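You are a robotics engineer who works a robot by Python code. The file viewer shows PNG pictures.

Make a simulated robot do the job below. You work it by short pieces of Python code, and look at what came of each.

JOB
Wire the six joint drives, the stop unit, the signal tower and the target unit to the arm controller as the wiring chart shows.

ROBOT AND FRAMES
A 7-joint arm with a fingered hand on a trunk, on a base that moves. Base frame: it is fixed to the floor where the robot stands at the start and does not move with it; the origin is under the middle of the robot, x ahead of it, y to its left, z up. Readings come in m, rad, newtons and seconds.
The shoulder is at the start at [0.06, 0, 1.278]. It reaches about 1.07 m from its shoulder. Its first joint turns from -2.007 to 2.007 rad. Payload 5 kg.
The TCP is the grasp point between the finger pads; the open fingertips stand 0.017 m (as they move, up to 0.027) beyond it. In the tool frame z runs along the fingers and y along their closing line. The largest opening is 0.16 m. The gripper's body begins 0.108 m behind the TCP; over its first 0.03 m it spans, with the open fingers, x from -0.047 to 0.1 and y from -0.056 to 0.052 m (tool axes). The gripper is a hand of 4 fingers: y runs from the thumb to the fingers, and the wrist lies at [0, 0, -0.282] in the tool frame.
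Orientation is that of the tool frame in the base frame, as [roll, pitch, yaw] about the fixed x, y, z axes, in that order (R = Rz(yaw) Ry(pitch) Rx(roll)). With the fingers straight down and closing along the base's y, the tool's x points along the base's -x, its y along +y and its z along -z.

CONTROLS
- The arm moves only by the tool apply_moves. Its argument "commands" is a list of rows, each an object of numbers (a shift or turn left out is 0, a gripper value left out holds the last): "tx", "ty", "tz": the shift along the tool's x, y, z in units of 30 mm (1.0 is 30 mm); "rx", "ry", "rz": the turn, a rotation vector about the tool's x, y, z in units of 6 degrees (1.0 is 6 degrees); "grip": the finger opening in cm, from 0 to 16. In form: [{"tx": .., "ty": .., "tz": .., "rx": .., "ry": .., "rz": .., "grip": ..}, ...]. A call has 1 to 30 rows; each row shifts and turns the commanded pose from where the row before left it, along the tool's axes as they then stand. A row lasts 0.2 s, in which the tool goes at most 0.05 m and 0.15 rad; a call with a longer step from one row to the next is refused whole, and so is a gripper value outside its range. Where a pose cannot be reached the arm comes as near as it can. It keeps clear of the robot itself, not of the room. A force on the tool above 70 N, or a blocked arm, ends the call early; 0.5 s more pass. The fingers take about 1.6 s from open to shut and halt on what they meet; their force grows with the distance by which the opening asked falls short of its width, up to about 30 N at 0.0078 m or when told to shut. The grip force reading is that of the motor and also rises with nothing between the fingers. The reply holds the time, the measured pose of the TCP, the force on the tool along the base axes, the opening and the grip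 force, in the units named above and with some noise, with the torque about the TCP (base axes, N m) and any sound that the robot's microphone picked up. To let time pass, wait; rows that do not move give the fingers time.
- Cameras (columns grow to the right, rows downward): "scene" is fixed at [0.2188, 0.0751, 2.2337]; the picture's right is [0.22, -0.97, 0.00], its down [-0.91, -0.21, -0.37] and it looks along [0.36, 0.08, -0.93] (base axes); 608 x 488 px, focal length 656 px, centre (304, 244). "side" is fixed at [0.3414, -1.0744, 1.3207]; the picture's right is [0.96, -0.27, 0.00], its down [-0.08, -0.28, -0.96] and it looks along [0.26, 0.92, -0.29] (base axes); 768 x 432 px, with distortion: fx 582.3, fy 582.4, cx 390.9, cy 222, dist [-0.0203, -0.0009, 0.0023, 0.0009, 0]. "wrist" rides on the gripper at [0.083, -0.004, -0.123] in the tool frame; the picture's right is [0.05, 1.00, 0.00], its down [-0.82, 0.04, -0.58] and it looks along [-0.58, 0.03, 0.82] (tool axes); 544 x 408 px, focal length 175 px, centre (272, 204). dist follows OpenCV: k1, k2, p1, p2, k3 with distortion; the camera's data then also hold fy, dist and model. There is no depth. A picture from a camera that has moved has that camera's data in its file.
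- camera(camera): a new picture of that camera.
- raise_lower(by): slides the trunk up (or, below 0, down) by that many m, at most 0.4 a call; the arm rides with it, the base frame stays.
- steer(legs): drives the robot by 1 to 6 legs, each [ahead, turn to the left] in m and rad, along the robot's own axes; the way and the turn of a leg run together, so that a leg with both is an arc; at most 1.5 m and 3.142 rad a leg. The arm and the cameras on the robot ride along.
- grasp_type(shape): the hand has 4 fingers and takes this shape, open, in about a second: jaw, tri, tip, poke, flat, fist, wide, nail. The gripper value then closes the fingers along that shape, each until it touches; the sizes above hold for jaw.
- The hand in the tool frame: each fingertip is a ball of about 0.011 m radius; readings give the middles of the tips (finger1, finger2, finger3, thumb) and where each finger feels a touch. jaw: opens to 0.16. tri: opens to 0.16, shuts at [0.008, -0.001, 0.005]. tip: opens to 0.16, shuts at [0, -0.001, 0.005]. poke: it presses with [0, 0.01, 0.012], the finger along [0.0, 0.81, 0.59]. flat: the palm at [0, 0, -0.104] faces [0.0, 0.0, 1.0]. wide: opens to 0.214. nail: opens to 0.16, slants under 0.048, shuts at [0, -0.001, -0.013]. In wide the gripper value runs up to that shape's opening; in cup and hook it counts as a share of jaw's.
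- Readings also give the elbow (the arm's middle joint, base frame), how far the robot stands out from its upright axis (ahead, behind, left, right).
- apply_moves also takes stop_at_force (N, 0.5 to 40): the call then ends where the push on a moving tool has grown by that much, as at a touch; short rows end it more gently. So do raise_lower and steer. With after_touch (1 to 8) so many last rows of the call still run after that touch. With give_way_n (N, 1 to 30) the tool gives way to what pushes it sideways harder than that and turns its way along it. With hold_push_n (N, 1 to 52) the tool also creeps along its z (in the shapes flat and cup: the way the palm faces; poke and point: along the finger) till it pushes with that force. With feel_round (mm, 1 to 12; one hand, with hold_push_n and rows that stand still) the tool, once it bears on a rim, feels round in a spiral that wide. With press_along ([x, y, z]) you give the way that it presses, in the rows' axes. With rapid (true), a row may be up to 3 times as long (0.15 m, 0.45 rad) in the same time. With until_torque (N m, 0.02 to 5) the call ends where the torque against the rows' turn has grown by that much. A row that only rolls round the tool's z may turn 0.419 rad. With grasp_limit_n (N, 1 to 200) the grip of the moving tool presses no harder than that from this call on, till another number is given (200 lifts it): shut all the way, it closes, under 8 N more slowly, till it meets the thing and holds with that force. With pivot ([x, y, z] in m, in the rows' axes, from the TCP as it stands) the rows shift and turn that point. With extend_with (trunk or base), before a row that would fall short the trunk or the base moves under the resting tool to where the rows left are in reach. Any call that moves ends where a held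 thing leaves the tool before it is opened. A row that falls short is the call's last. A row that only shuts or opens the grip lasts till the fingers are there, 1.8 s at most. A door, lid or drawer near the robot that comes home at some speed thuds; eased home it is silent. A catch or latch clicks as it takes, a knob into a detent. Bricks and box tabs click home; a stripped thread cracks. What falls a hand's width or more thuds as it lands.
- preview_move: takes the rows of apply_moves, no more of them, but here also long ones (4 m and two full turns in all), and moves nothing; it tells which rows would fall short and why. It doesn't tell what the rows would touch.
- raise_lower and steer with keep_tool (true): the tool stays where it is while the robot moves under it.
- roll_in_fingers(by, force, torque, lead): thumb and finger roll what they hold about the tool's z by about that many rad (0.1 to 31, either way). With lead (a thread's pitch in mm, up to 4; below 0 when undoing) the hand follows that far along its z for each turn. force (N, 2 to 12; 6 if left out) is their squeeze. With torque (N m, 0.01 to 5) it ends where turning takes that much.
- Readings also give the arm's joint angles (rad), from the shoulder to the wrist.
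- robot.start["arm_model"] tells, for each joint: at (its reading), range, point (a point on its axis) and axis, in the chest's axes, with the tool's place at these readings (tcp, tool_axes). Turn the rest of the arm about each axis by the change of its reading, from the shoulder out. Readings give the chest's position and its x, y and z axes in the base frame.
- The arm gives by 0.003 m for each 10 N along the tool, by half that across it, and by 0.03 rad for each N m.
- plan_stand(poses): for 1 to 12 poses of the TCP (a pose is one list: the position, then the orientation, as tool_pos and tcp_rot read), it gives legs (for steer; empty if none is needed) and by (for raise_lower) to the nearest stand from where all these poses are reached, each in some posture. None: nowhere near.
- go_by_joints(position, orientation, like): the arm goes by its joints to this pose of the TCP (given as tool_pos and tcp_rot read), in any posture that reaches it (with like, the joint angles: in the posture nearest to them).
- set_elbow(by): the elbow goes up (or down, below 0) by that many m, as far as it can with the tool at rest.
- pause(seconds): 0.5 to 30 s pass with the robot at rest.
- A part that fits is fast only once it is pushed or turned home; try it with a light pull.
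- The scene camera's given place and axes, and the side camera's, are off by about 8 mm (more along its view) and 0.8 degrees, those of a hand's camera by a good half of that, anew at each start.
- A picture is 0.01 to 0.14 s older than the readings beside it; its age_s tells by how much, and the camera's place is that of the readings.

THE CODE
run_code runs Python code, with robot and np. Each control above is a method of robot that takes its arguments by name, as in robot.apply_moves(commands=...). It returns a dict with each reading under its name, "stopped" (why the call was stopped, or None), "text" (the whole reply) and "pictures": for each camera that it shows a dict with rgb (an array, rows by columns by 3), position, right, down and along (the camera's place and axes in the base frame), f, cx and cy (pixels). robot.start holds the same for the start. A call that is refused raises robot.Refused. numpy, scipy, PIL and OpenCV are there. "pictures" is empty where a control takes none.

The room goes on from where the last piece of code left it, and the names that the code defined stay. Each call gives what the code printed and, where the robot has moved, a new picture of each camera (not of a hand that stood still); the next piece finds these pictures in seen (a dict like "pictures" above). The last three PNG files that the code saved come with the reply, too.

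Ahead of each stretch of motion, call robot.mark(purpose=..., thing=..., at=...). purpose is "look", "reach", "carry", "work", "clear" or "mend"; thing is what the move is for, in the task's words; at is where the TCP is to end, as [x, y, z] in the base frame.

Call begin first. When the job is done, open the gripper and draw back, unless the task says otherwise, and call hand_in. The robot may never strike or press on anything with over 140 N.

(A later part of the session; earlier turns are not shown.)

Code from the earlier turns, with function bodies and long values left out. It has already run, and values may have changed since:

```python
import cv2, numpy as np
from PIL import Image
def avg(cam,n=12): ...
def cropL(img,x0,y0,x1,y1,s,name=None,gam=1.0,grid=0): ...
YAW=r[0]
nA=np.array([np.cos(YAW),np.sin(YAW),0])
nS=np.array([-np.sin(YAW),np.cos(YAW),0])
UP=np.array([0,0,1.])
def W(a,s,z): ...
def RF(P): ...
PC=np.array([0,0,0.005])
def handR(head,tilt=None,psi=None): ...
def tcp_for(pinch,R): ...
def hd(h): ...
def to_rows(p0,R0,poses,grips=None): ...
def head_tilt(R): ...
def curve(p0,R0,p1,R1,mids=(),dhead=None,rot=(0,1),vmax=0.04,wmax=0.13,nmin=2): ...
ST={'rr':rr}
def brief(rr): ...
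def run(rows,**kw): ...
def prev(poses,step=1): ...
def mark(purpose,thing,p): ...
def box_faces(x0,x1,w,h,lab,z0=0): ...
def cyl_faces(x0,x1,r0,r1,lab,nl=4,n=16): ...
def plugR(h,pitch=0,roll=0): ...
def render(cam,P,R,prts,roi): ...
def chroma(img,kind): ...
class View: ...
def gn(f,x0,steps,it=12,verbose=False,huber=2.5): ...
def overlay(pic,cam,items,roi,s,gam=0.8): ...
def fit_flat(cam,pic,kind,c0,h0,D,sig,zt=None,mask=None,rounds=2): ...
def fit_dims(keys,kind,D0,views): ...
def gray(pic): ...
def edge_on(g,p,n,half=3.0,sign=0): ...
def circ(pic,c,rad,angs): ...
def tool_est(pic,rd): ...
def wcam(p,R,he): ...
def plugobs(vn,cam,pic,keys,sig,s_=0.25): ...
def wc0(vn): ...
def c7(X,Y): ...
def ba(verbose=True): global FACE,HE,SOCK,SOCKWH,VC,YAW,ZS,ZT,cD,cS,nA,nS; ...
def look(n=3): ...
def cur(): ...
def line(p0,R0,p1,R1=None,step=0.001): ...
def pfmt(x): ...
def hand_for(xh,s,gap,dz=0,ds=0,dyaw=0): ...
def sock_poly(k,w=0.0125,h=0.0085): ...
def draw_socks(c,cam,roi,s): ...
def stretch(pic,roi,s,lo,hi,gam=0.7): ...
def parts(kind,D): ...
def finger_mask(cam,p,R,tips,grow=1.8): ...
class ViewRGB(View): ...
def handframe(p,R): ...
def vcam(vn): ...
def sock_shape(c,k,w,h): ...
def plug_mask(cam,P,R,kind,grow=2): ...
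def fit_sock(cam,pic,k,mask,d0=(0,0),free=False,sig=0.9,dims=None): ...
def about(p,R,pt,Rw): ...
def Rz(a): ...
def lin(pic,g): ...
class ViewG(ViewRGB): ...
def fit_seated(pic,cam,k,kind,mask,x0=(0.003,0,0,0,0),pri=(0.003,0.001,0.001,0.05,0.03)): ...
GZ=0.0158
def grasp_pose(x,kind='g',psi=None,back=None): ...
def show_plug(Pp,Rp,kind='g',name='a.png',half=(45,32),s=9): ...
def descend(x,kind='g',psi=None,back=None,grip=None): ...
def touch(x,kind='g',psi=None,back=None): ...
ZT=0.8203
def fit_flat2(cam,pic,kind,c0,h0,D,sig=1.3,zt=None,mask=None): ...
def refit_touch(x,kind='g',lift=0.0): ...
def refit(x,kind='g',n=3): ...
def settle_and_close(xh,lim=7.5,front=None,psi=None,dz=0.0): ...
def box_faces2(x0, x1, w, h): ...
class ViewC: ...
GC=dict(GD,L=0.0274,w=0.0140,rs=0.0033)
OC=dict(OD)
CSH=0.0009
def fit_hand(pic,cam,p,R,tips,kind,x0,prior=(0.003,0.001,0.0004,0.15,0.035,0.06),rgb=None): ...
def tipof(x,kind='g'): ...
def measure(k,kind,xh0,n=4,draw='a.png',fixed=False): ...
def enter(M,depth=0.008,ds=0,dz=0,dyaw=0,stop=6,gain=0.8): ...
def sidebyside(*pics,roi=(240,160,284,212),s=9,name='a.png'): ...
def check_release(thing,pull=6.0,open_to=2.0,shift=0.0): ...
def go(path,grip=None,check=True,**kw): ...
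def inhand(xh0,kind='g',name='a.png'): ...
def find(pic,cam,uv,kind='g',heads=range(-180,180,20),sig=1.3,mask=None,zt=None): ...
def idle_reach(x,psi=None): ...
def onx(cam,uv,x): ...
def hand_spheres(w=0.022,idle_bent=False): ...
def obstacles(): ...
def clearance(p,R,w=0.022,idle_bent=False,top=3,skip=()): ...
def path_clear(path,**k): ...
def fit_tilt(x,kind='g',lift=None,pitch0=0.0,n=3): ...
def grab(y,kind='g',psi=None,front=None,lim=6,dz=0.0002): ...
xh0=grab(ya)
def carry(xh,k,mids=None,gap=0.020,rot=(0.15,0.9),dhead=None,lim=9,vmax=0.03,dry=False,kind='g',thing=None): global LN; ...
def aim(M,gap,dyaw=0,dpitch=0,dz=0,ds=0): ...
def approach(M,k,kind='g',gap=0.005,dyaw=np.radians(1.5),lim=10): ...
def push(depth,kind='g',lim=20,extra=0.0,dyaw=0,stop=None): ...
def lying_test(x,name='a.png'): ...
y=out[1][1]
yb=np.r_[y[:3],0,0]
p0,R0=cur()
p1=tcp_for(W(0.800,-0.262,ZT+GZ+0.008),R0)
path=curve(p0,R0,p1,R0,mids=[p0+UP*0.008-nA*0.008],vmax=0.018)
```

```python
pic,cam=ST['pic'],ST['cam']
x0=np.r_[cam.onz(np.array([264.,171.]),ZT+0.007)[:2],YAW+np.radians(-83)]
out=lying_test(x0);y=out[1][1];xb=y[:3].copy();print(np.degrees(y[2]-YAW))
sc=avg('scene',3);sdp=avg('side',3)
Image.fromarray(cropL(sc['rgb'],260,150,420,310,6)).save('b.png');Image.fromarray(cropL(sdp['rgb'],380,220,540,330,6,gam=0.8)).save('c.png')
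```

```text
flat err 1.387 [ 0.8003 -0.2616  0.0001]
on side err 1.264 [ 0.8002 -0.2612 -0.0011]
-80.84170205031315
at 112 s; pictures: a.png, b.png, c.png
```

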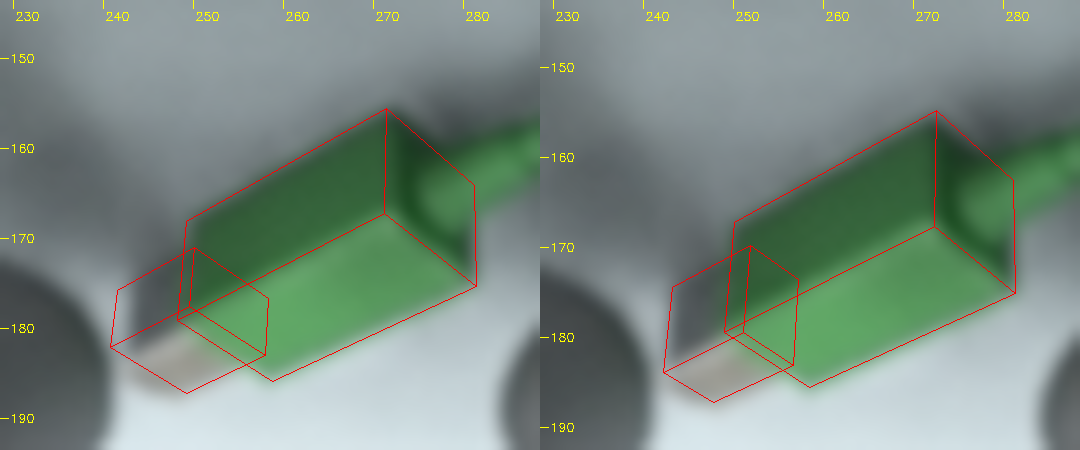

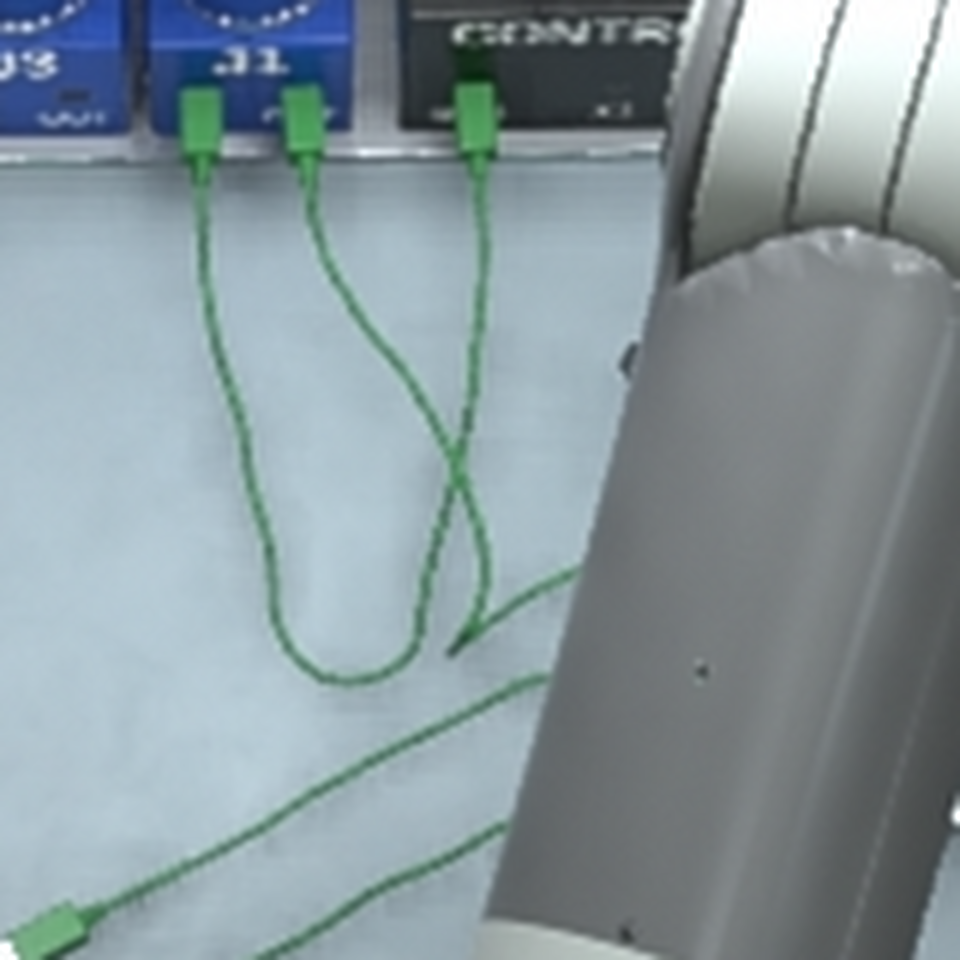

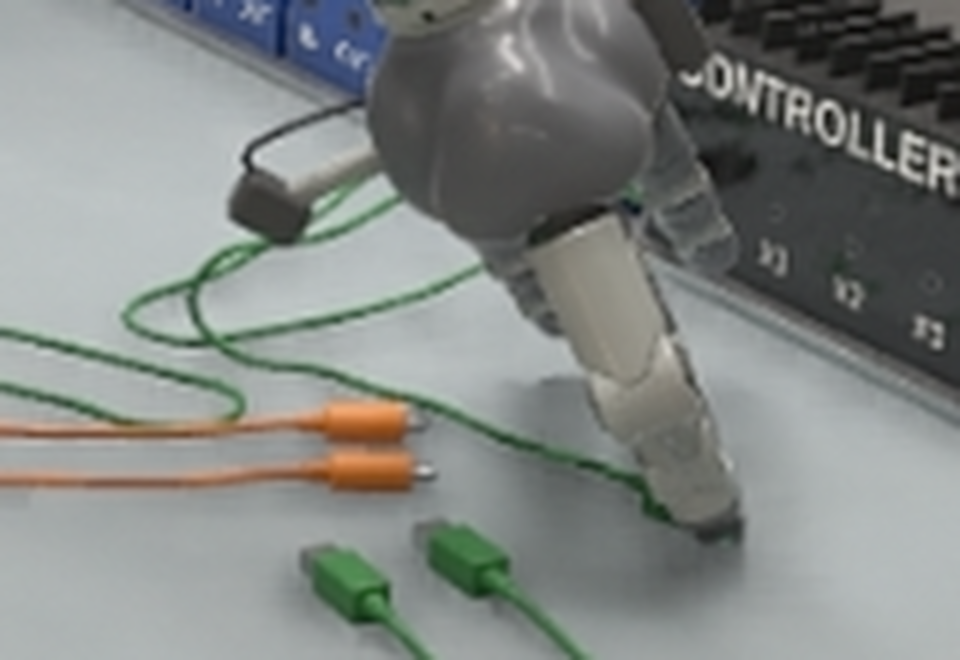

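```python
h=xb[2];ex=hd(h);ey=np.cross(UP,ex);Rg=handR(h);c=np.r_[xb[:2],ZT]
fb=np.array([0,0.0276,0.0059])
def at(ac,up,al=-0.002): return c+ex*al+ey*ac+UP*(0.0153+up)-Rg@fb
p0,R0=cur();p1=at(0.0205,0)
path=curve(p0,R0,p1,Rg,mids=[p0+UP*0.004,p1+UP*0.012+ey*0.004],vmax=0.012,wmax=0.12,rot=(0,0.8))
print(len(path),path_clear(path,w=0.035),RF(p1+Rg@PC))
# check tips against the plug along the way
def tipgap(p,R):
    out=[]
    for t,r in(((0,0.0276,0.0059),.010),((0,-0.0297,0.0038),.0125),((0.0067,-0.033,0.0178),.001),((-0.0067,-0.033,0.0178),.001)):
        q=p+R@np.array(t)-c;q=np.array([q@ex,q@ey,q[2]]);d=[]
        for lo,hi in(((-.0136,-.0064,0),(.0136,.0064,.0141)),((.0136,-.004,.001),(.026,.004,.013)),((-.06,-.0035,0),(-.0136,.0035,.0105))):
            d.append(np.linalg.norm(np.maximum(np.maximum(np.array(lo)-q,q-np.array(hi)),0))-r)
        out.append(min(d))
    return np.round(np.array(out)*1000,1)
print(np.array([tipgap(*q) for q in path]))
prev(path)
```

```text
8 (17.0, 'idle_front', 'controller') [ 0.7941 -0.2651  0.8364]
[[ 6.8  8.6 18.5 12.6]
 [ 8.1 10.1 20.5 14.9]
 [ 9.4 11.8 22.1 17.9]
 [10.1 13.3 23.9 21.1]
 [ 9.9 14.7 26.  24.4]
 [ 8.8 15.8 28.3 26.7]
 [ 6.5 16.5 30.2 28.8]
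 [ 4.2 17.2 31.7 30.2]]
every row is in reach
fingertips at the last pose, as now bent (base frame): [[0.919, 0.028, 0.84], [0.858, -0.056, 0.835], [0.948, -0.017, 0.867], [0.81, -0.087, 0.837]]
at 112 s; pictures: scene, wrist, side
```

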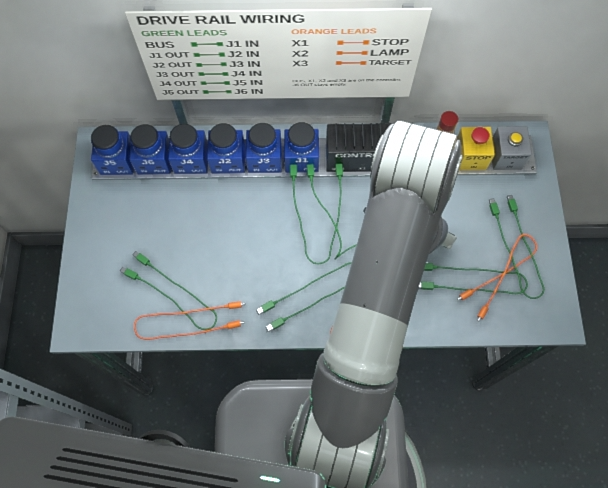

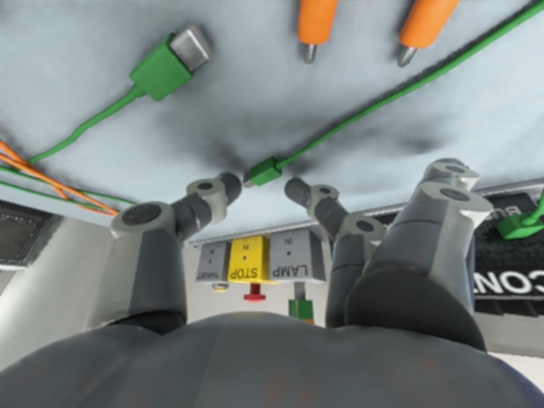

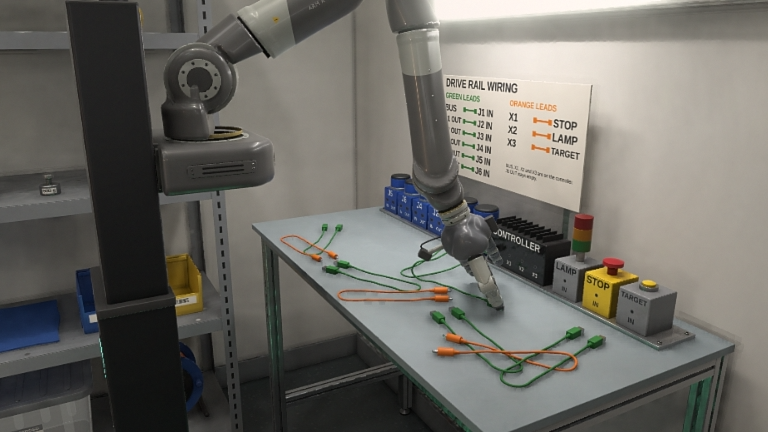

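```python
tipp=[(at(ac,up),Rg) for ac,up in((0.0168,0.0),(0.0145,0.002),(0.012,0.0038),(0.008,0.0058),(0.004,0.007),(-0.0005,0.0075))]
mark('mend','green lead, plug lying on its side',tipp[-1][0])
rr=go(path+tipp)
look(3);Image.fromarray(cropL(ST['pic']['rgb'],190,110,350,240,6,gam=0.7)).save('b.png')
out=lying_test(np.r_[xb[:2]-ey[:2]*0.0134,xb[2]])
```

```text
t 115.4 pinch(a,s,z) [ 0.7743 -0.267   0.8425] head -69.9 tilt 26.9 roll -0.1 F(a,s,z) [ 0.2 -1.2 -0.3] T [ 0.01 -0.03  0.07] w 0.0357 gf 0.1 q [-0.168, 1.019, -0.475, 2.023, 0.62, -0.061, -1.0] stopped: None
    fingertips: [[0.0298, 0.1244, -0.0156], [-0.0002, 0.0276, 0.0059], [-0.0298, 0.1257, -0.0149], [0.0002, -0.0297, 0.0038]]
    joints allow a turn about the tool's z of: [4.887, -4.712]
flat err 2.082 [ 0.786  -0.2557  0.006 ]
on side err 2.185 [ 0.7853 -0.259   0.0024]
at 115 s; pictures: scene, wrist, side, b.png, a.png
```

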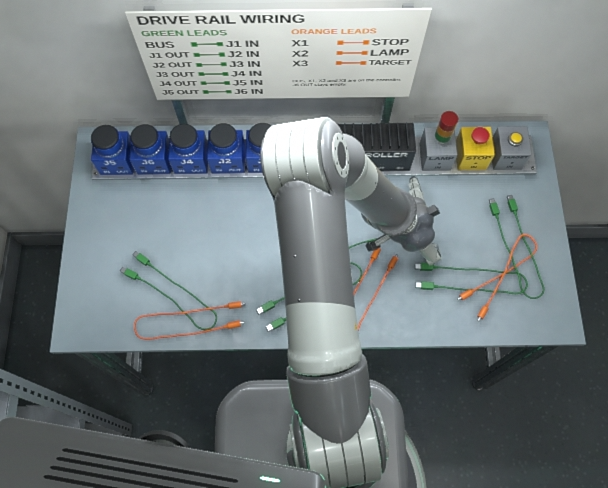

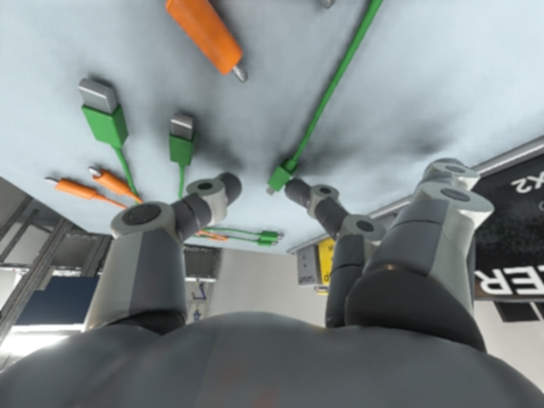

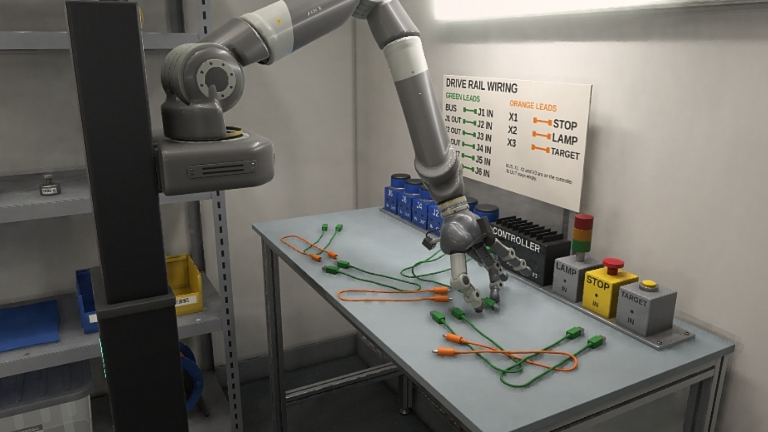

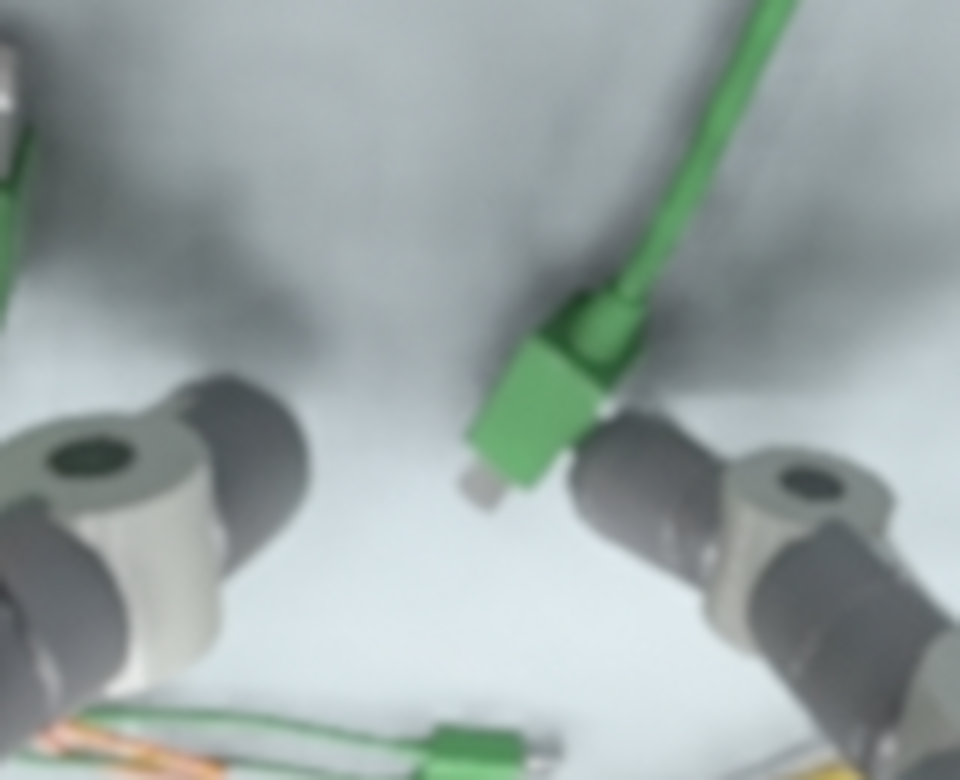

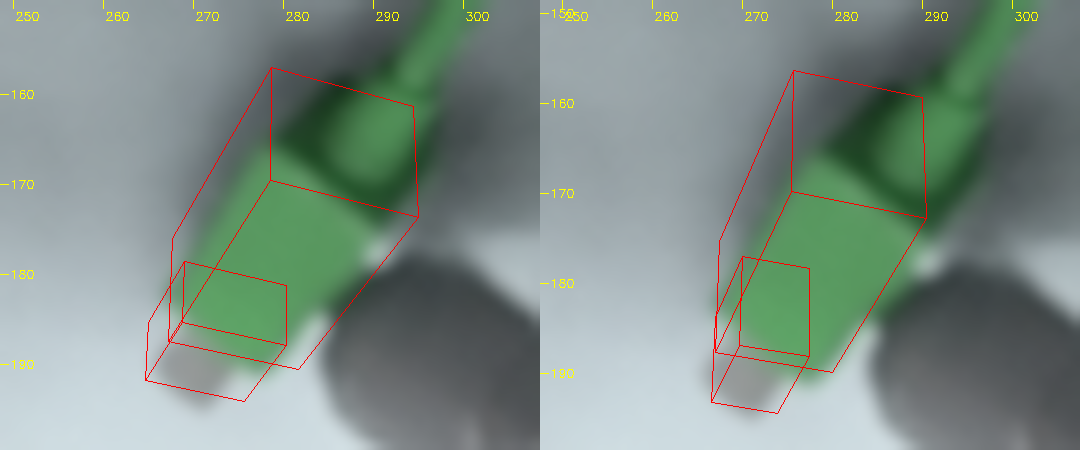

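```python
print(GC,CSH)
def fit6(P0,E0,kind='g',D=None,n=4,name='a.png',pri=(0.004,0.004,0.002,0.2,0.08,0.5)):
    """free fit of a plug: front-face centre P0, euler (head,pitch,roll)"""
    pic,cam=look(n);D=(GC if kind=='g' else OC) if D is None else D;pr=parts(kind,D);mk=finger_mask(cam,ST['p'],ST['R'],ST['rr']['fingertips'],1.5)
    y0=np.r_[P0,E0];y=y0.copy()
    def posec(y): R=plugR(*y[3:]);return y[:3]+R[:,0]*CSH,R
    for k in range(3):
        v=ViewC(cam,pic,kind,*posec(y),D,sig=1.42,pad=3 if k else 5,mask=mk)
        y,sd,e=gn(lambda y:np.r_[v.res(*posec(y),pr),2.5*(y-y0)/np.array(pri)],y,[3e-4]*3+[0.015,0.02,0.04],huber=1.5)
    print('front',RF(y[:3]),'head %.1f pitch %.1f roll %.1f'%(np.degrees((y[3]-YAW+np.pi)%(2*np.pi)-np.pi),*np.degrees(y[4:])),'err %.2f'%e)
    show_plug(y[:3],plugR(*y[3:]),kind,name);return y,e
hh=xb[2]-0.1
y6,e=fit6(W(0.784,-0.261,ZT+0.0095)+hd(hh)*0.0135,[hh,0,np.radians(-55)])
R6=plugR(*y6[3:]);fbw=ST['p']+ST['R']@fb;print('ball in plug frame',(R6.T@(fbw-y6[:3])*1000).round(1))
```

```text
{'L': 0.0274, 'w': 0.014, 'h': 0.0127, 'ln': 0.012, 'wn': 0.0113, 'hn': 0.0075, 'rs': 0.0033, 'ls': 0.01, 'rc': 0.0021} 0.0009
front [ 0.7891 -0.2705  0.8309] head -88.2 pitch 0.2 roll -55.1 err 0.81
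ball in plug frame [-12.6  -2.5  16.4]
at 115 s; pictures: a.png
```

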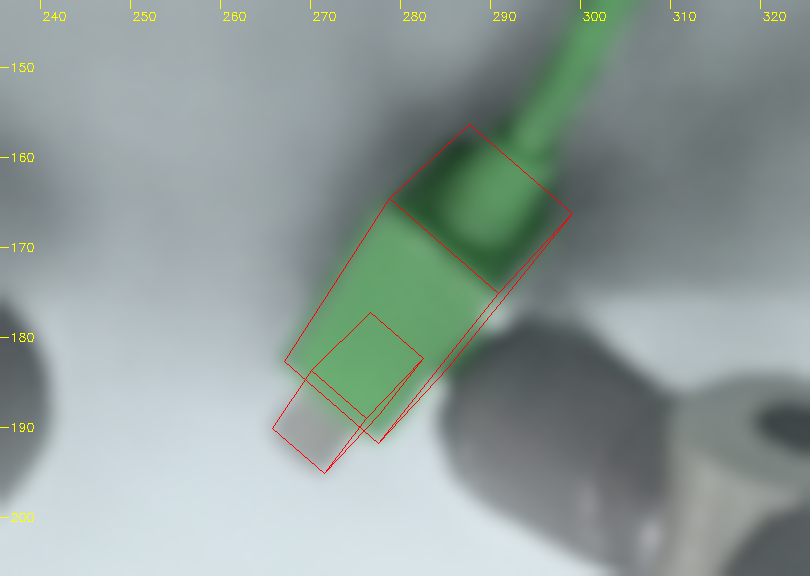

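```python
p0,R0=cur();ey=np.cross(UP,hd(y6[3]))
p1=p0-ey*0.010+UP*0.002
mark('mend','green lead, plug lying on its side',p1)
rr=run(to_rows(p0,R0,line(p0,R0,p1,step=0.0035)))
hh=y6[3]-0.03
y6,e=fit6(y6[:3]-ey*0.008-UP*0.003,[hh,0,np.radians(-10)])
R6=plugR(*y6[3:]);fbw=ST['p']+ST['R']@fb;print('ball in plug frame',(R6.T@(fbw-y6[:3])*1000).round(1))
Image.fromarray(cropL(ST['pic']['rgb'],190,110,350,240,6,gam=0.7)).save('b.png')
```

```text
t 116.5 pinch(a,s,z) [ 0.7644 -0.2683  0.846 ] head -69.9 tilt 26.9 roll -0.1 F(a,s,z) [ 0.  -0.4 -0.2] T [-0.04 -0.01  0.01] w 0.0357 gf 0.0 q [-0.15, 1.002, -0.461, 2.053, 0.614, -0.089, -0.995] stopped: None
    fingertips: [[0.0298, 0.1244, -0.0156], [-0.0002, 0.0276, 0.0059], [-0.0298, 0.1257, -0.0149], [0.0002, -0.0297, 0.0038]]
    joints allow a turn about the tool's z of: [4.887, -4.712]
front [ 0.7803 -0.2702  0.8309] head -90.9 pitch -0.6 roll -16.1 err 0.73
ball in plug frame [-11.2   5.4  16.4]
at 117 s; pictures: scene, wrist, side, a.png, b.png
```

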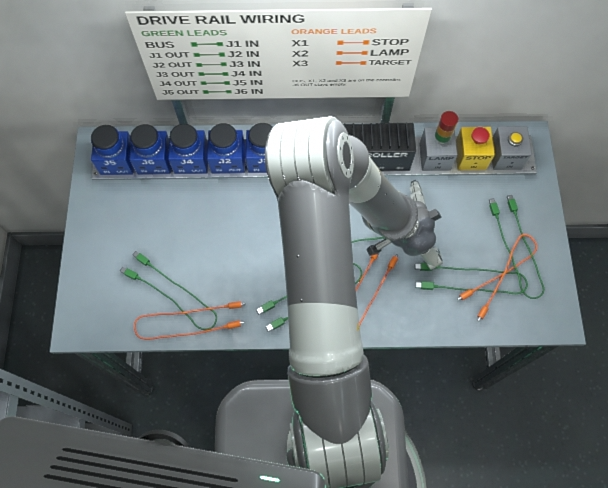

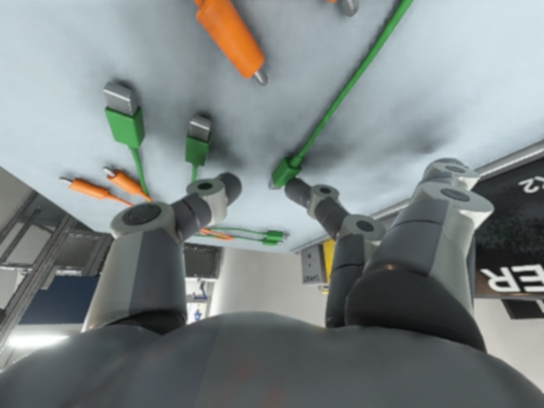

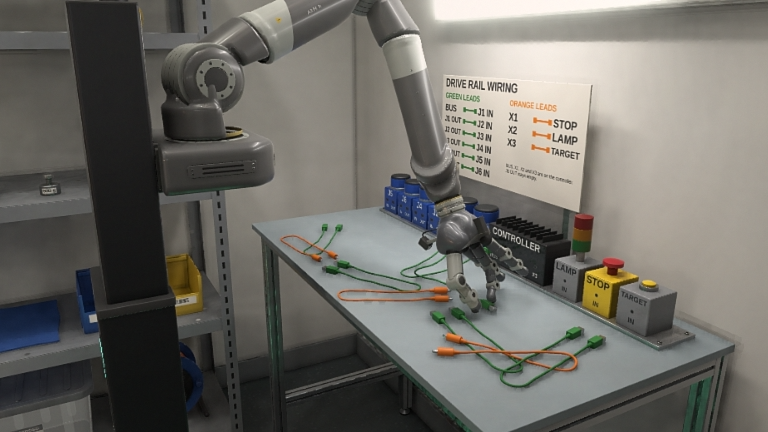

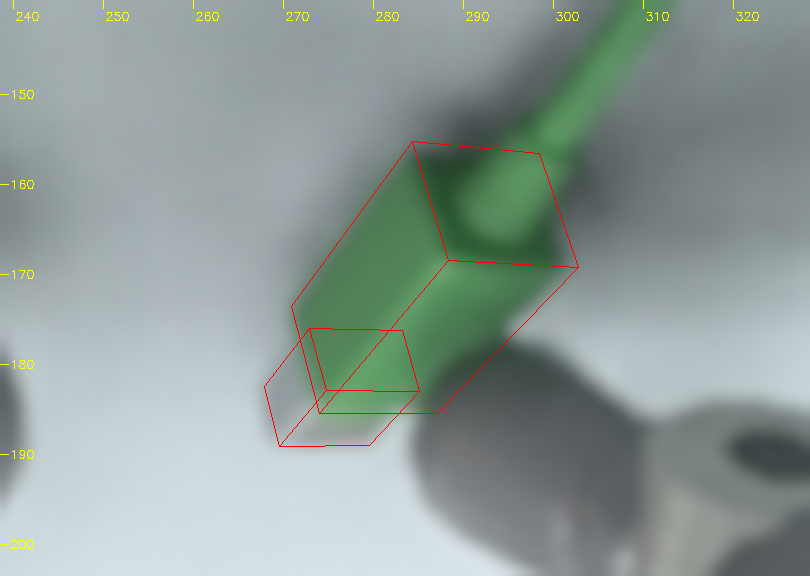

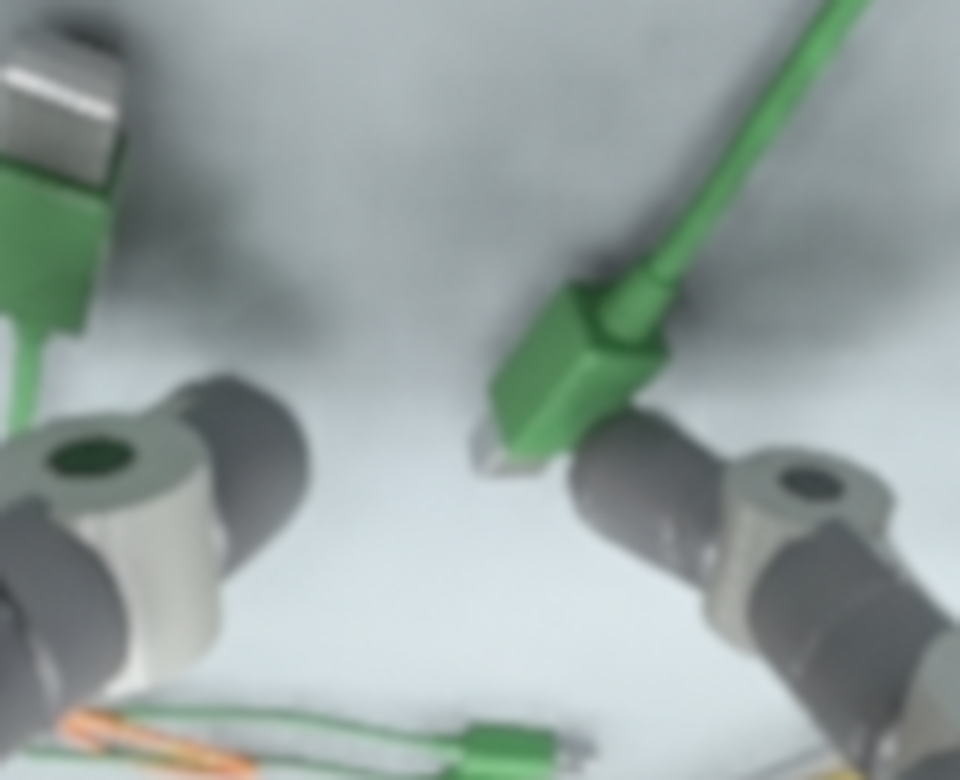

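```python
p0,R0=cur();ey=np.cross(UP,hd(y6[3]))
p1=p0-ey*0.005-UP*0.002
xf=np.r_[(y6[:3]-hd(y6[3])*0.0135-ey*0.002)[:2],y6[3]]
pg,Rg=grasp_pose(xf,psi=np.radians(17));p2=pg+UP*0.008
print(RF(p2+Rg@PC),clearance(pg,Rg,w=0.036))
path=line(p0,R0,p1,step=0.003)+[(p1,R0)]+curve(p1,R0,p2,Rg,mids=[p1+UP*0.007,p2+UP*0.006-ey*0.008],vmax=0.009)
mark('mend','green lead, plug lying on its side',p2)
rr=go(path)
look(3);Image.fromarray(cropL(ST['pic']['rgb'],190,110,350,240,6,gam=0.7)).save('b.png')
out=lying_test(xf)
```

```text
[ 0.7786 -0.2507  0.8441] [(32.3, 'idle_front', 'controller'), (43.0, 'idle_rear', 'plate'), (45.9, 'idle_front', 'LAMP')]
t 118.4 pinch(a,s,z) [ 0.7782 -0.2508  0.8423] head -73.9 tilt 26.9 roll 0.0 F(a,s,z) [ 0.3 -0.6  0.1] T [ 0.02 -0.    0.01] w 0.036 gf 0.1 q [-0.272, 1.056, -0.545, 1.998, 0.665, 0.033, -0.946] stopped: None
    fingertips: [[0.0298, 0.1244, -0.0156], [0.0, 0.0287, 0.006], [-0.0298, 0.1257, -0.0149], [0.0002, -0.0297, 0.0038]]
    joints allow a turn about the tool's z of: [4.712, -4.014]
flat err 1.325 [ 0.7777 -0.2565  0.0002]
on side err 1.522 [ 0.7774 -0.2545  0.0006]
at 118 s; pictures: scene, wrist, side, b.png, a.png
```

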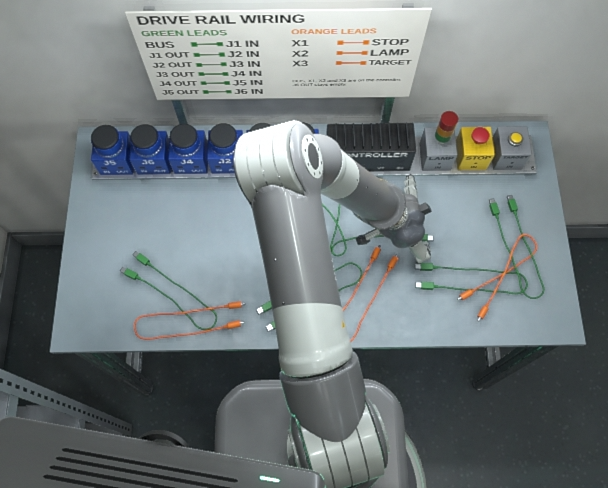

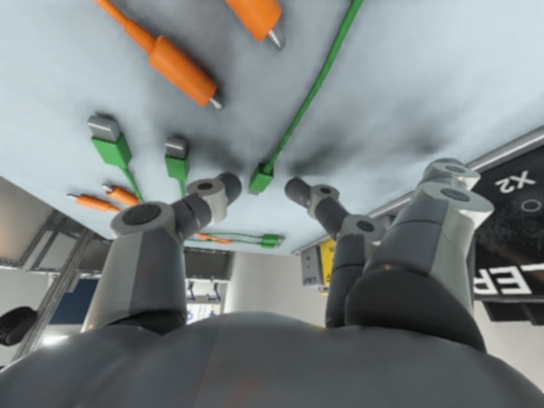

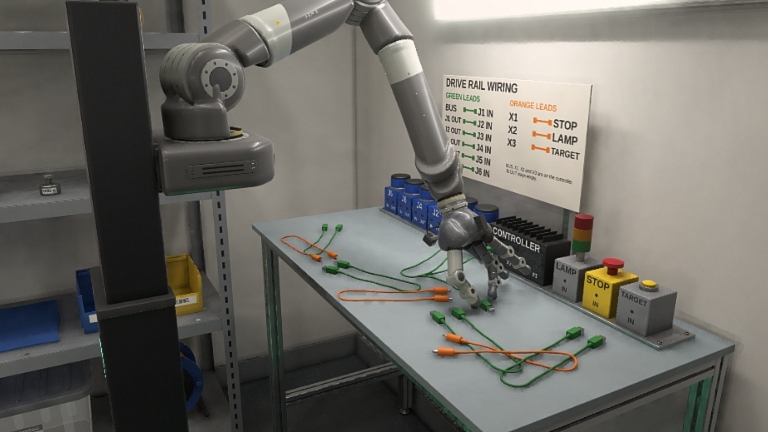

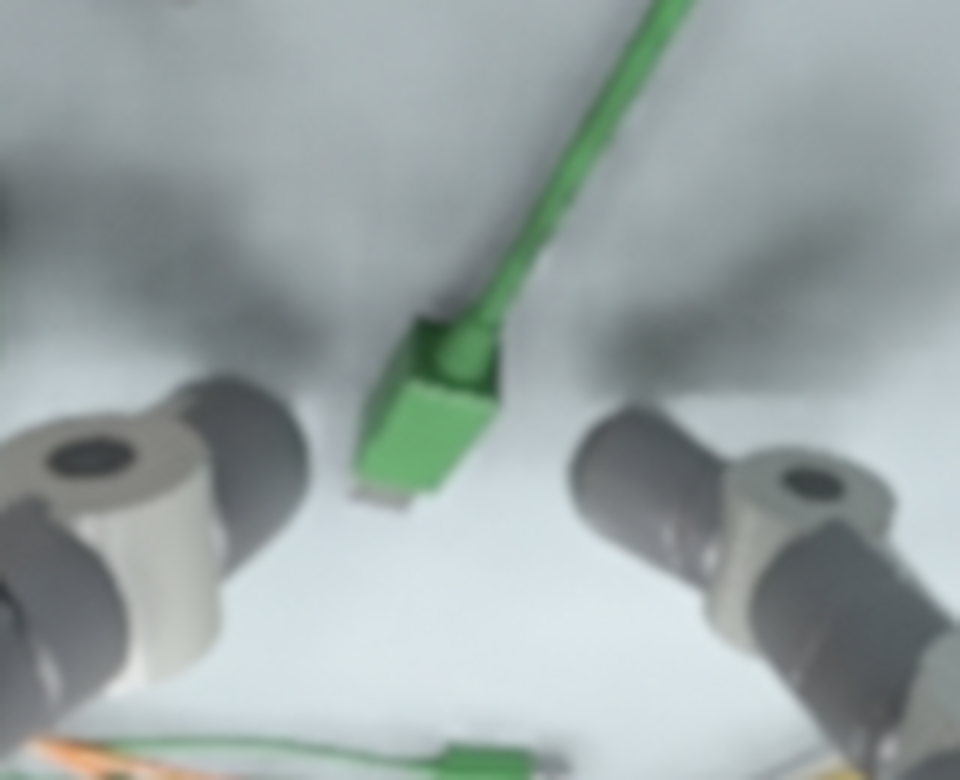

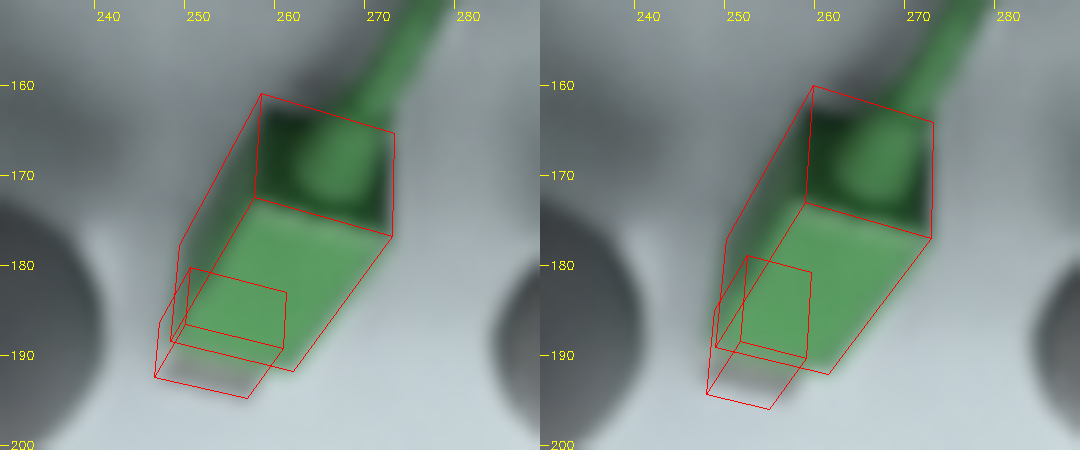

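```python
x,Pp=refit(out[0][1][:3]);y,xh=fit_tilt(x)
pg,Rg=grasp_pose(y);print(clearance(pg,Rg));p0,R0=cur()
mark('reach','green lead from J1 OUT, free plug',pg)
t=np.r_[pg[:2],p0[2]-0.001]
run(to_rows(p0,R0,[(t,Rg)],[2.2]))
xh0=grab(y)
if xh0 is not None: xh=inhand(xh0)
```

```text
plug [ 0.7777 -0.2567] head -94.5 err 1.29 front rel pinch [ 18.3  -7.7 -15.7]
plug [ 0.7778 -0.2566  0.8203] head -95.4 pitch -0.2 roll -1.6 | rel. hand yaw -21.5 along 19.8 across -0.6 up -15.5 err 0.52
[(33.0, 'idle_rear', 'plate'), (33.8, 'idle_front', 'LAMP'), (34.8, 'idle_front', 'controller')]
Traceback (most recent call last):
  File "code87", line 5, in <module>
    run(to_rows(p0,R0,[(t,Rg)],[2.2]))
    ~~~^^^^^^^^^^^^^^^^^^^^^^^^^^^^^^^
  File "code12", line 51, in run
    rr=robot.apply_moves(commands=rows,**kw); ST['rr']=rr; LOG.append((rows,kw,{k:v for k,v in rr.items() if k!='pictures'})); brief(rr); return rr
Refused: row 1 steps farther than a row can; nothing moved
at 118 s; pictures: scene, wrist, side
```

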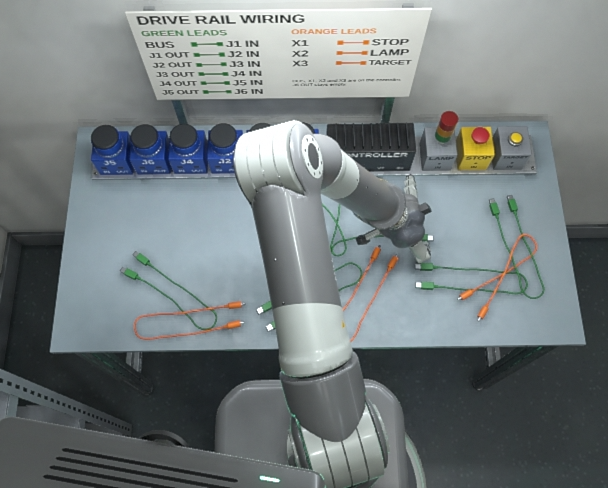

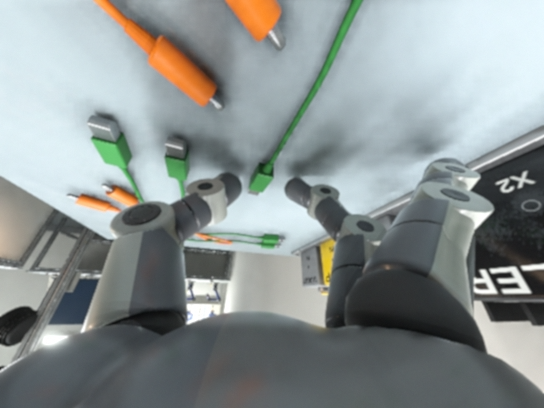

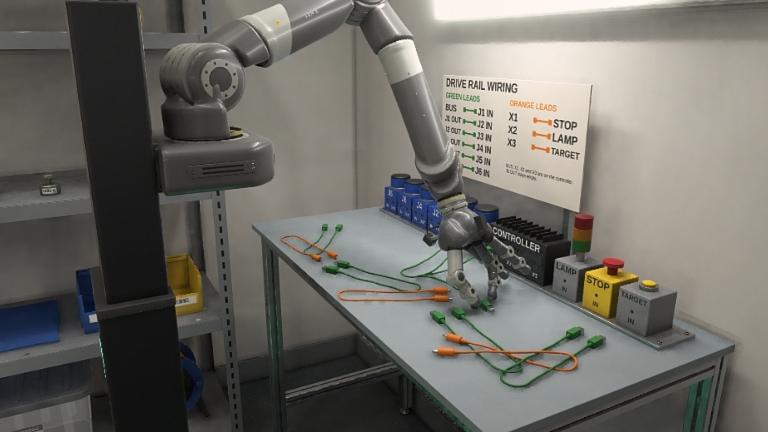

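```python
p0,R0=cur()
run(to_rows(p0,R0,curve(p0,R0,t,Rg,wmax=0.13),None if False else [2.2]*len(curve(p0,R0,t,Rg,wmax=0.13))))
xh0=grab(y)
if xh0 is not None: xh=inhand(xh0)
```

```text
t 119.5 pinch(a,s,z) [ 0.7772 -0.2505  0.8414] head -84.4 tilt 26.9 roll 0.2 F(a,s,z) [-0.3 -0.   0.1] T [ 0.01 -0.01  0.01] w 0.021 gf 0.0 q [-0.417, 1.162, -0.709, 1.936, 0.799, 0.258, -0.92] stopped: None
    fingertips: [[0.0298, 0.1199, -0.0118], [-0.0002, 0.0191, 0.006], [-0.0293, 0.123, -0.0131], [-0.0004, -0.0213, 0.0034]]
    joints allow a turn about the tool's z of: [4.363, -3.84]
t 121.6 pinch(a,s,z) [ 0.7788 -0.251   0.8362] head -84.3 tilt 27.0 roll -0.2 F(a,s,z) [-0.1  0.4  0.9] T [-0.    0.03 -0.04] w 0.0232 gf 0.0 q [-0.415, 1.183, -0.709, 1.916, 0.791, 0.271, -0.913] stopped: stopped in row 8: the force on the tool changed by as much as was asked; the commanded pose now lies on the row's line, as far along as the tool got
    fingertips: [[0.029, 0.1255, -0.0146], [-0.0011, 0.0216, 0.0058], [-0.0296, 0.1251, -0.015], [0.0002, -0.0227, 0.0044]]
    touch: [-, -, -, [0.0081, -0.0259, 0.0186]]
    joints allow a turn about the tool's z of: [4.363, -3.84]
    stopped in row 8: the force on the tool changed by as much as was asked; the commanded pose now lies on the row's line, as far along as the tool got
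plug [ 0.778  -0.2578  0.8208] head -95.5 pitch 0.3 roll -1.1 | rel. hand yaw -11.1 along 20.8 across -0.4 up -9.2 err 0.52
t 123.3 pinch(a,s,z) [ 0.7796 -0.2525  0.835 ] head -84.3 tilt 27.0 roll -0.2 F(a,s,z) [ 0.2 -0.4 -0.3] T [ 0.05 -0.03 -0.01] w 0.0114 gf 3.5 q [-0.41, 1.182, -0.709, 1.916, 0.791, 0.269, -0.916] stopped: None
    mean force: [-0.11, 0.11, 0.37]
    fingertips: [[0.0303, 0.1112, -0.0042], [-0.0001, 0.0169, 0.0054], [-0.0308, 0.1114, -0.0026], [0.0001, -0.0184, 0.004]]
    touch: [-, [0.002, 0.0079, 0.0057], -, [0.0006, -0.0077, 0.0069]]
    joints allow a turn about the tool's z of: [4.363, -3.84]
in hand fwd 19.0 left -3.0 up -9.3 mm, yaw -9.6 pitch 0.2 roll -0.2 tip [30.8 -5.1 -9.3] err 0.79
at 123 s; pictures: scene, wrist, side, a.png
```

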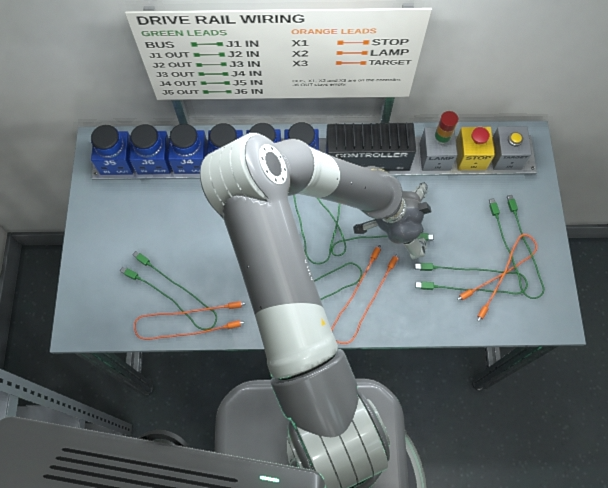

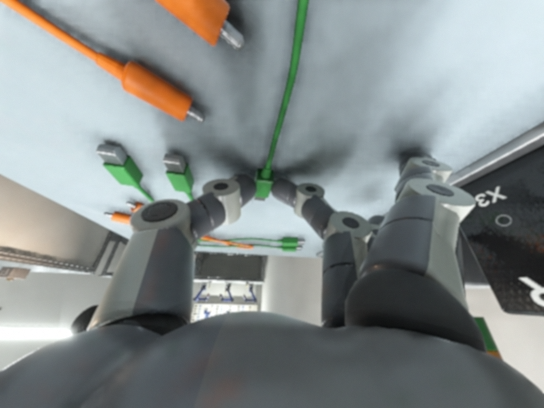

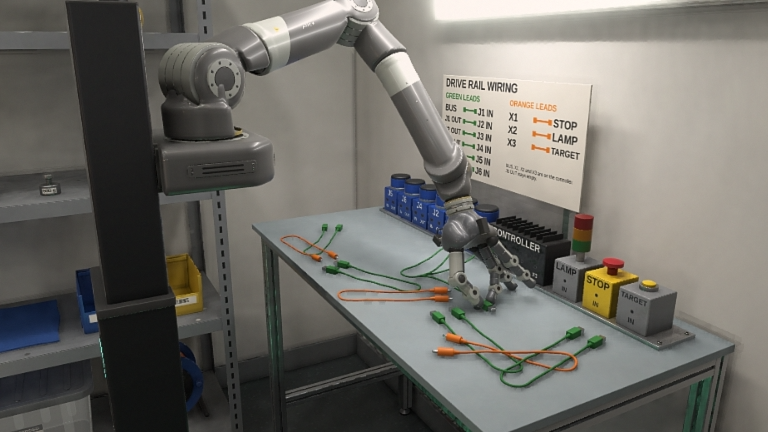

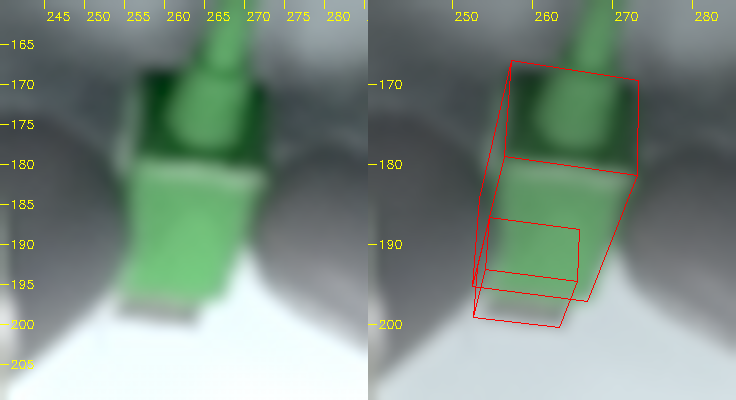

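```python
mids=lambda p0,pf:[p0+UP*0.13+nS*0.02,W(0.81,0.02,1.02),pf-nA*0.07+UP*0.06+nS*0.01]
path=carry(xh,'J2I',mids=mids,vmax=0.035,rot=(0.1,0.85),dry=True)
print(np.array([np.r_[RF(p+R@PC),np.degrees(head_tilt(R)[0]-YAW)] for p,R in path]).round(3))
```

```text
19 rows; clearance (30.0, 'idle_front', 'J4')
every row is in reach
fingertips at the last pose, as now bent (base frame): [[0.747, 0.503, 0.869], [0.813, 0.429, 0.874], [0.797, 0.525, 0.895], [0.826, 0.397, 0.875]]
[[  0.78   -0.25    0.85  -84.531]
 [  0.781  -0.238   0.874 -84.531]
 [  0.783  -0.218   0.898 -79.875]
 [  0.786  -0.194   0.917 -72.928]
 [  0.789  -0.164   0.933 -65.998]
 [  0.793  -0.133   0.945 -59.333]
 [  0.797  -0.1     0.954 -52.93 ]
 [  0.801  -0.067   0.96  -46.691]
 [  0.806  -0.033   0.963 -40.528]
 [  0.811   0.001   0.963 -34.36 ]
 [  0.816   0.035   0.962 -28.102]
 [  0.822   0.068   0.957 -21.658]
 [  0.829   0.101   0.951 -14.906]
 [  0.837   0.132   0.942  -7.96 ]
 [  0.845   0.158   0.931  -1.013]
 [  0.855   0.18    0.919   5.933]
 [  0.869   0.2     0.903   9.608]
 [  0.886   0.21    0.884   9.608]
 [  0.896   0.21    0.875   9.608]]
at 123 s; pictures: scene, wrist, side
```

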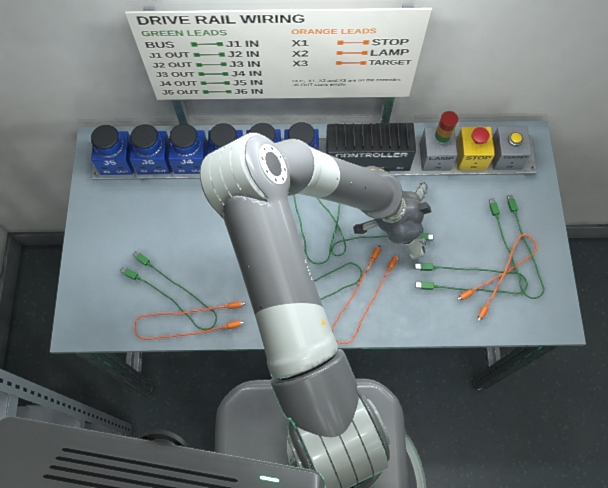

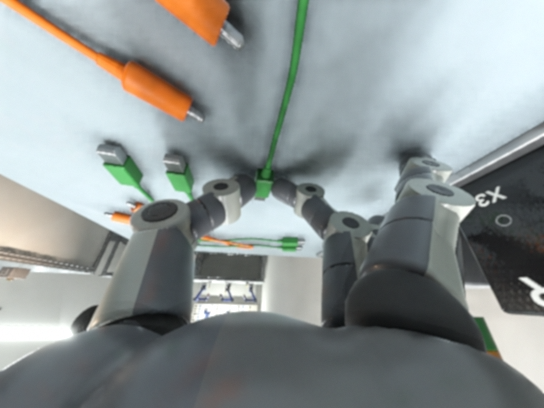

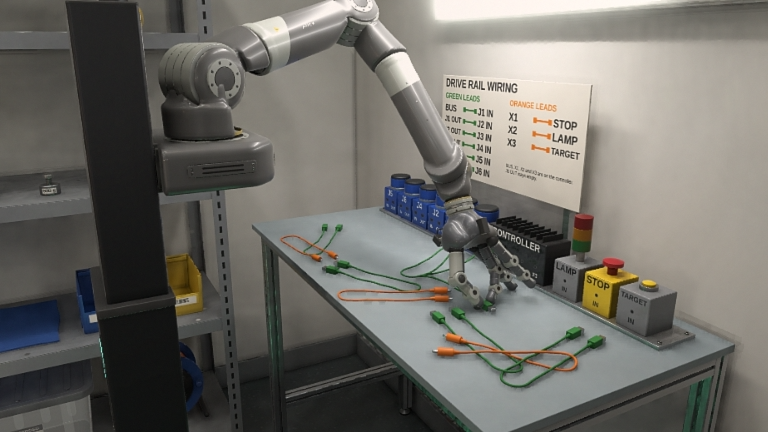

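```python
M=carry(xh,'J2I',mids=mids,vmax=0.033,rot=(0.04,0.7))
```

```text
20 rows; clearance (30.0, 'idle_front', 'J4')
t 127.8 pinch(a,s,z) [0.8946 0.2091 0.8721] head 9.6 tilt 26.6 roll -0.0 F(a,s,z) [-0.4 -0.5 -0.2] T [0.01 0.03 0.  ] w 0.0108 gf 3.6 q [-0.569, 0.935, -0.166, 1.836, 0.244, -0.079, -1.445] stopped: None
    fingertips: [[0.0303, 0.095, 0.0041], [-0.0001, 0.0154, 0.0059], [-0.0294, 0.096, 0.0036], [0.0003, -0.0175, 0.004]]
    touch: [-, [0.0017, 0.0079, 0.009], -, [0.0006, -0.0067, 0.0067]]
    joints allow a turn about the tool's z of: [5.76, -4.189]
hand fwd 18.9 left -1.7 up -9.6 mm, yaw -4.7 pitch -0.3 roll -5.7 tip [30.8 -2.7 -9.6] 0.85
sock d [-0.94 -0.63] +- [0.02 0.02] 0.87 | socket - tip (a,s,z) mm [22.69 -2.81  2.69] plug yaw 4.7 pitch -0.6 roll -5.7 idle gap 33.5 thumb gap 38.8
at 128 s; pictures: scene, wrist, side, a.png
```

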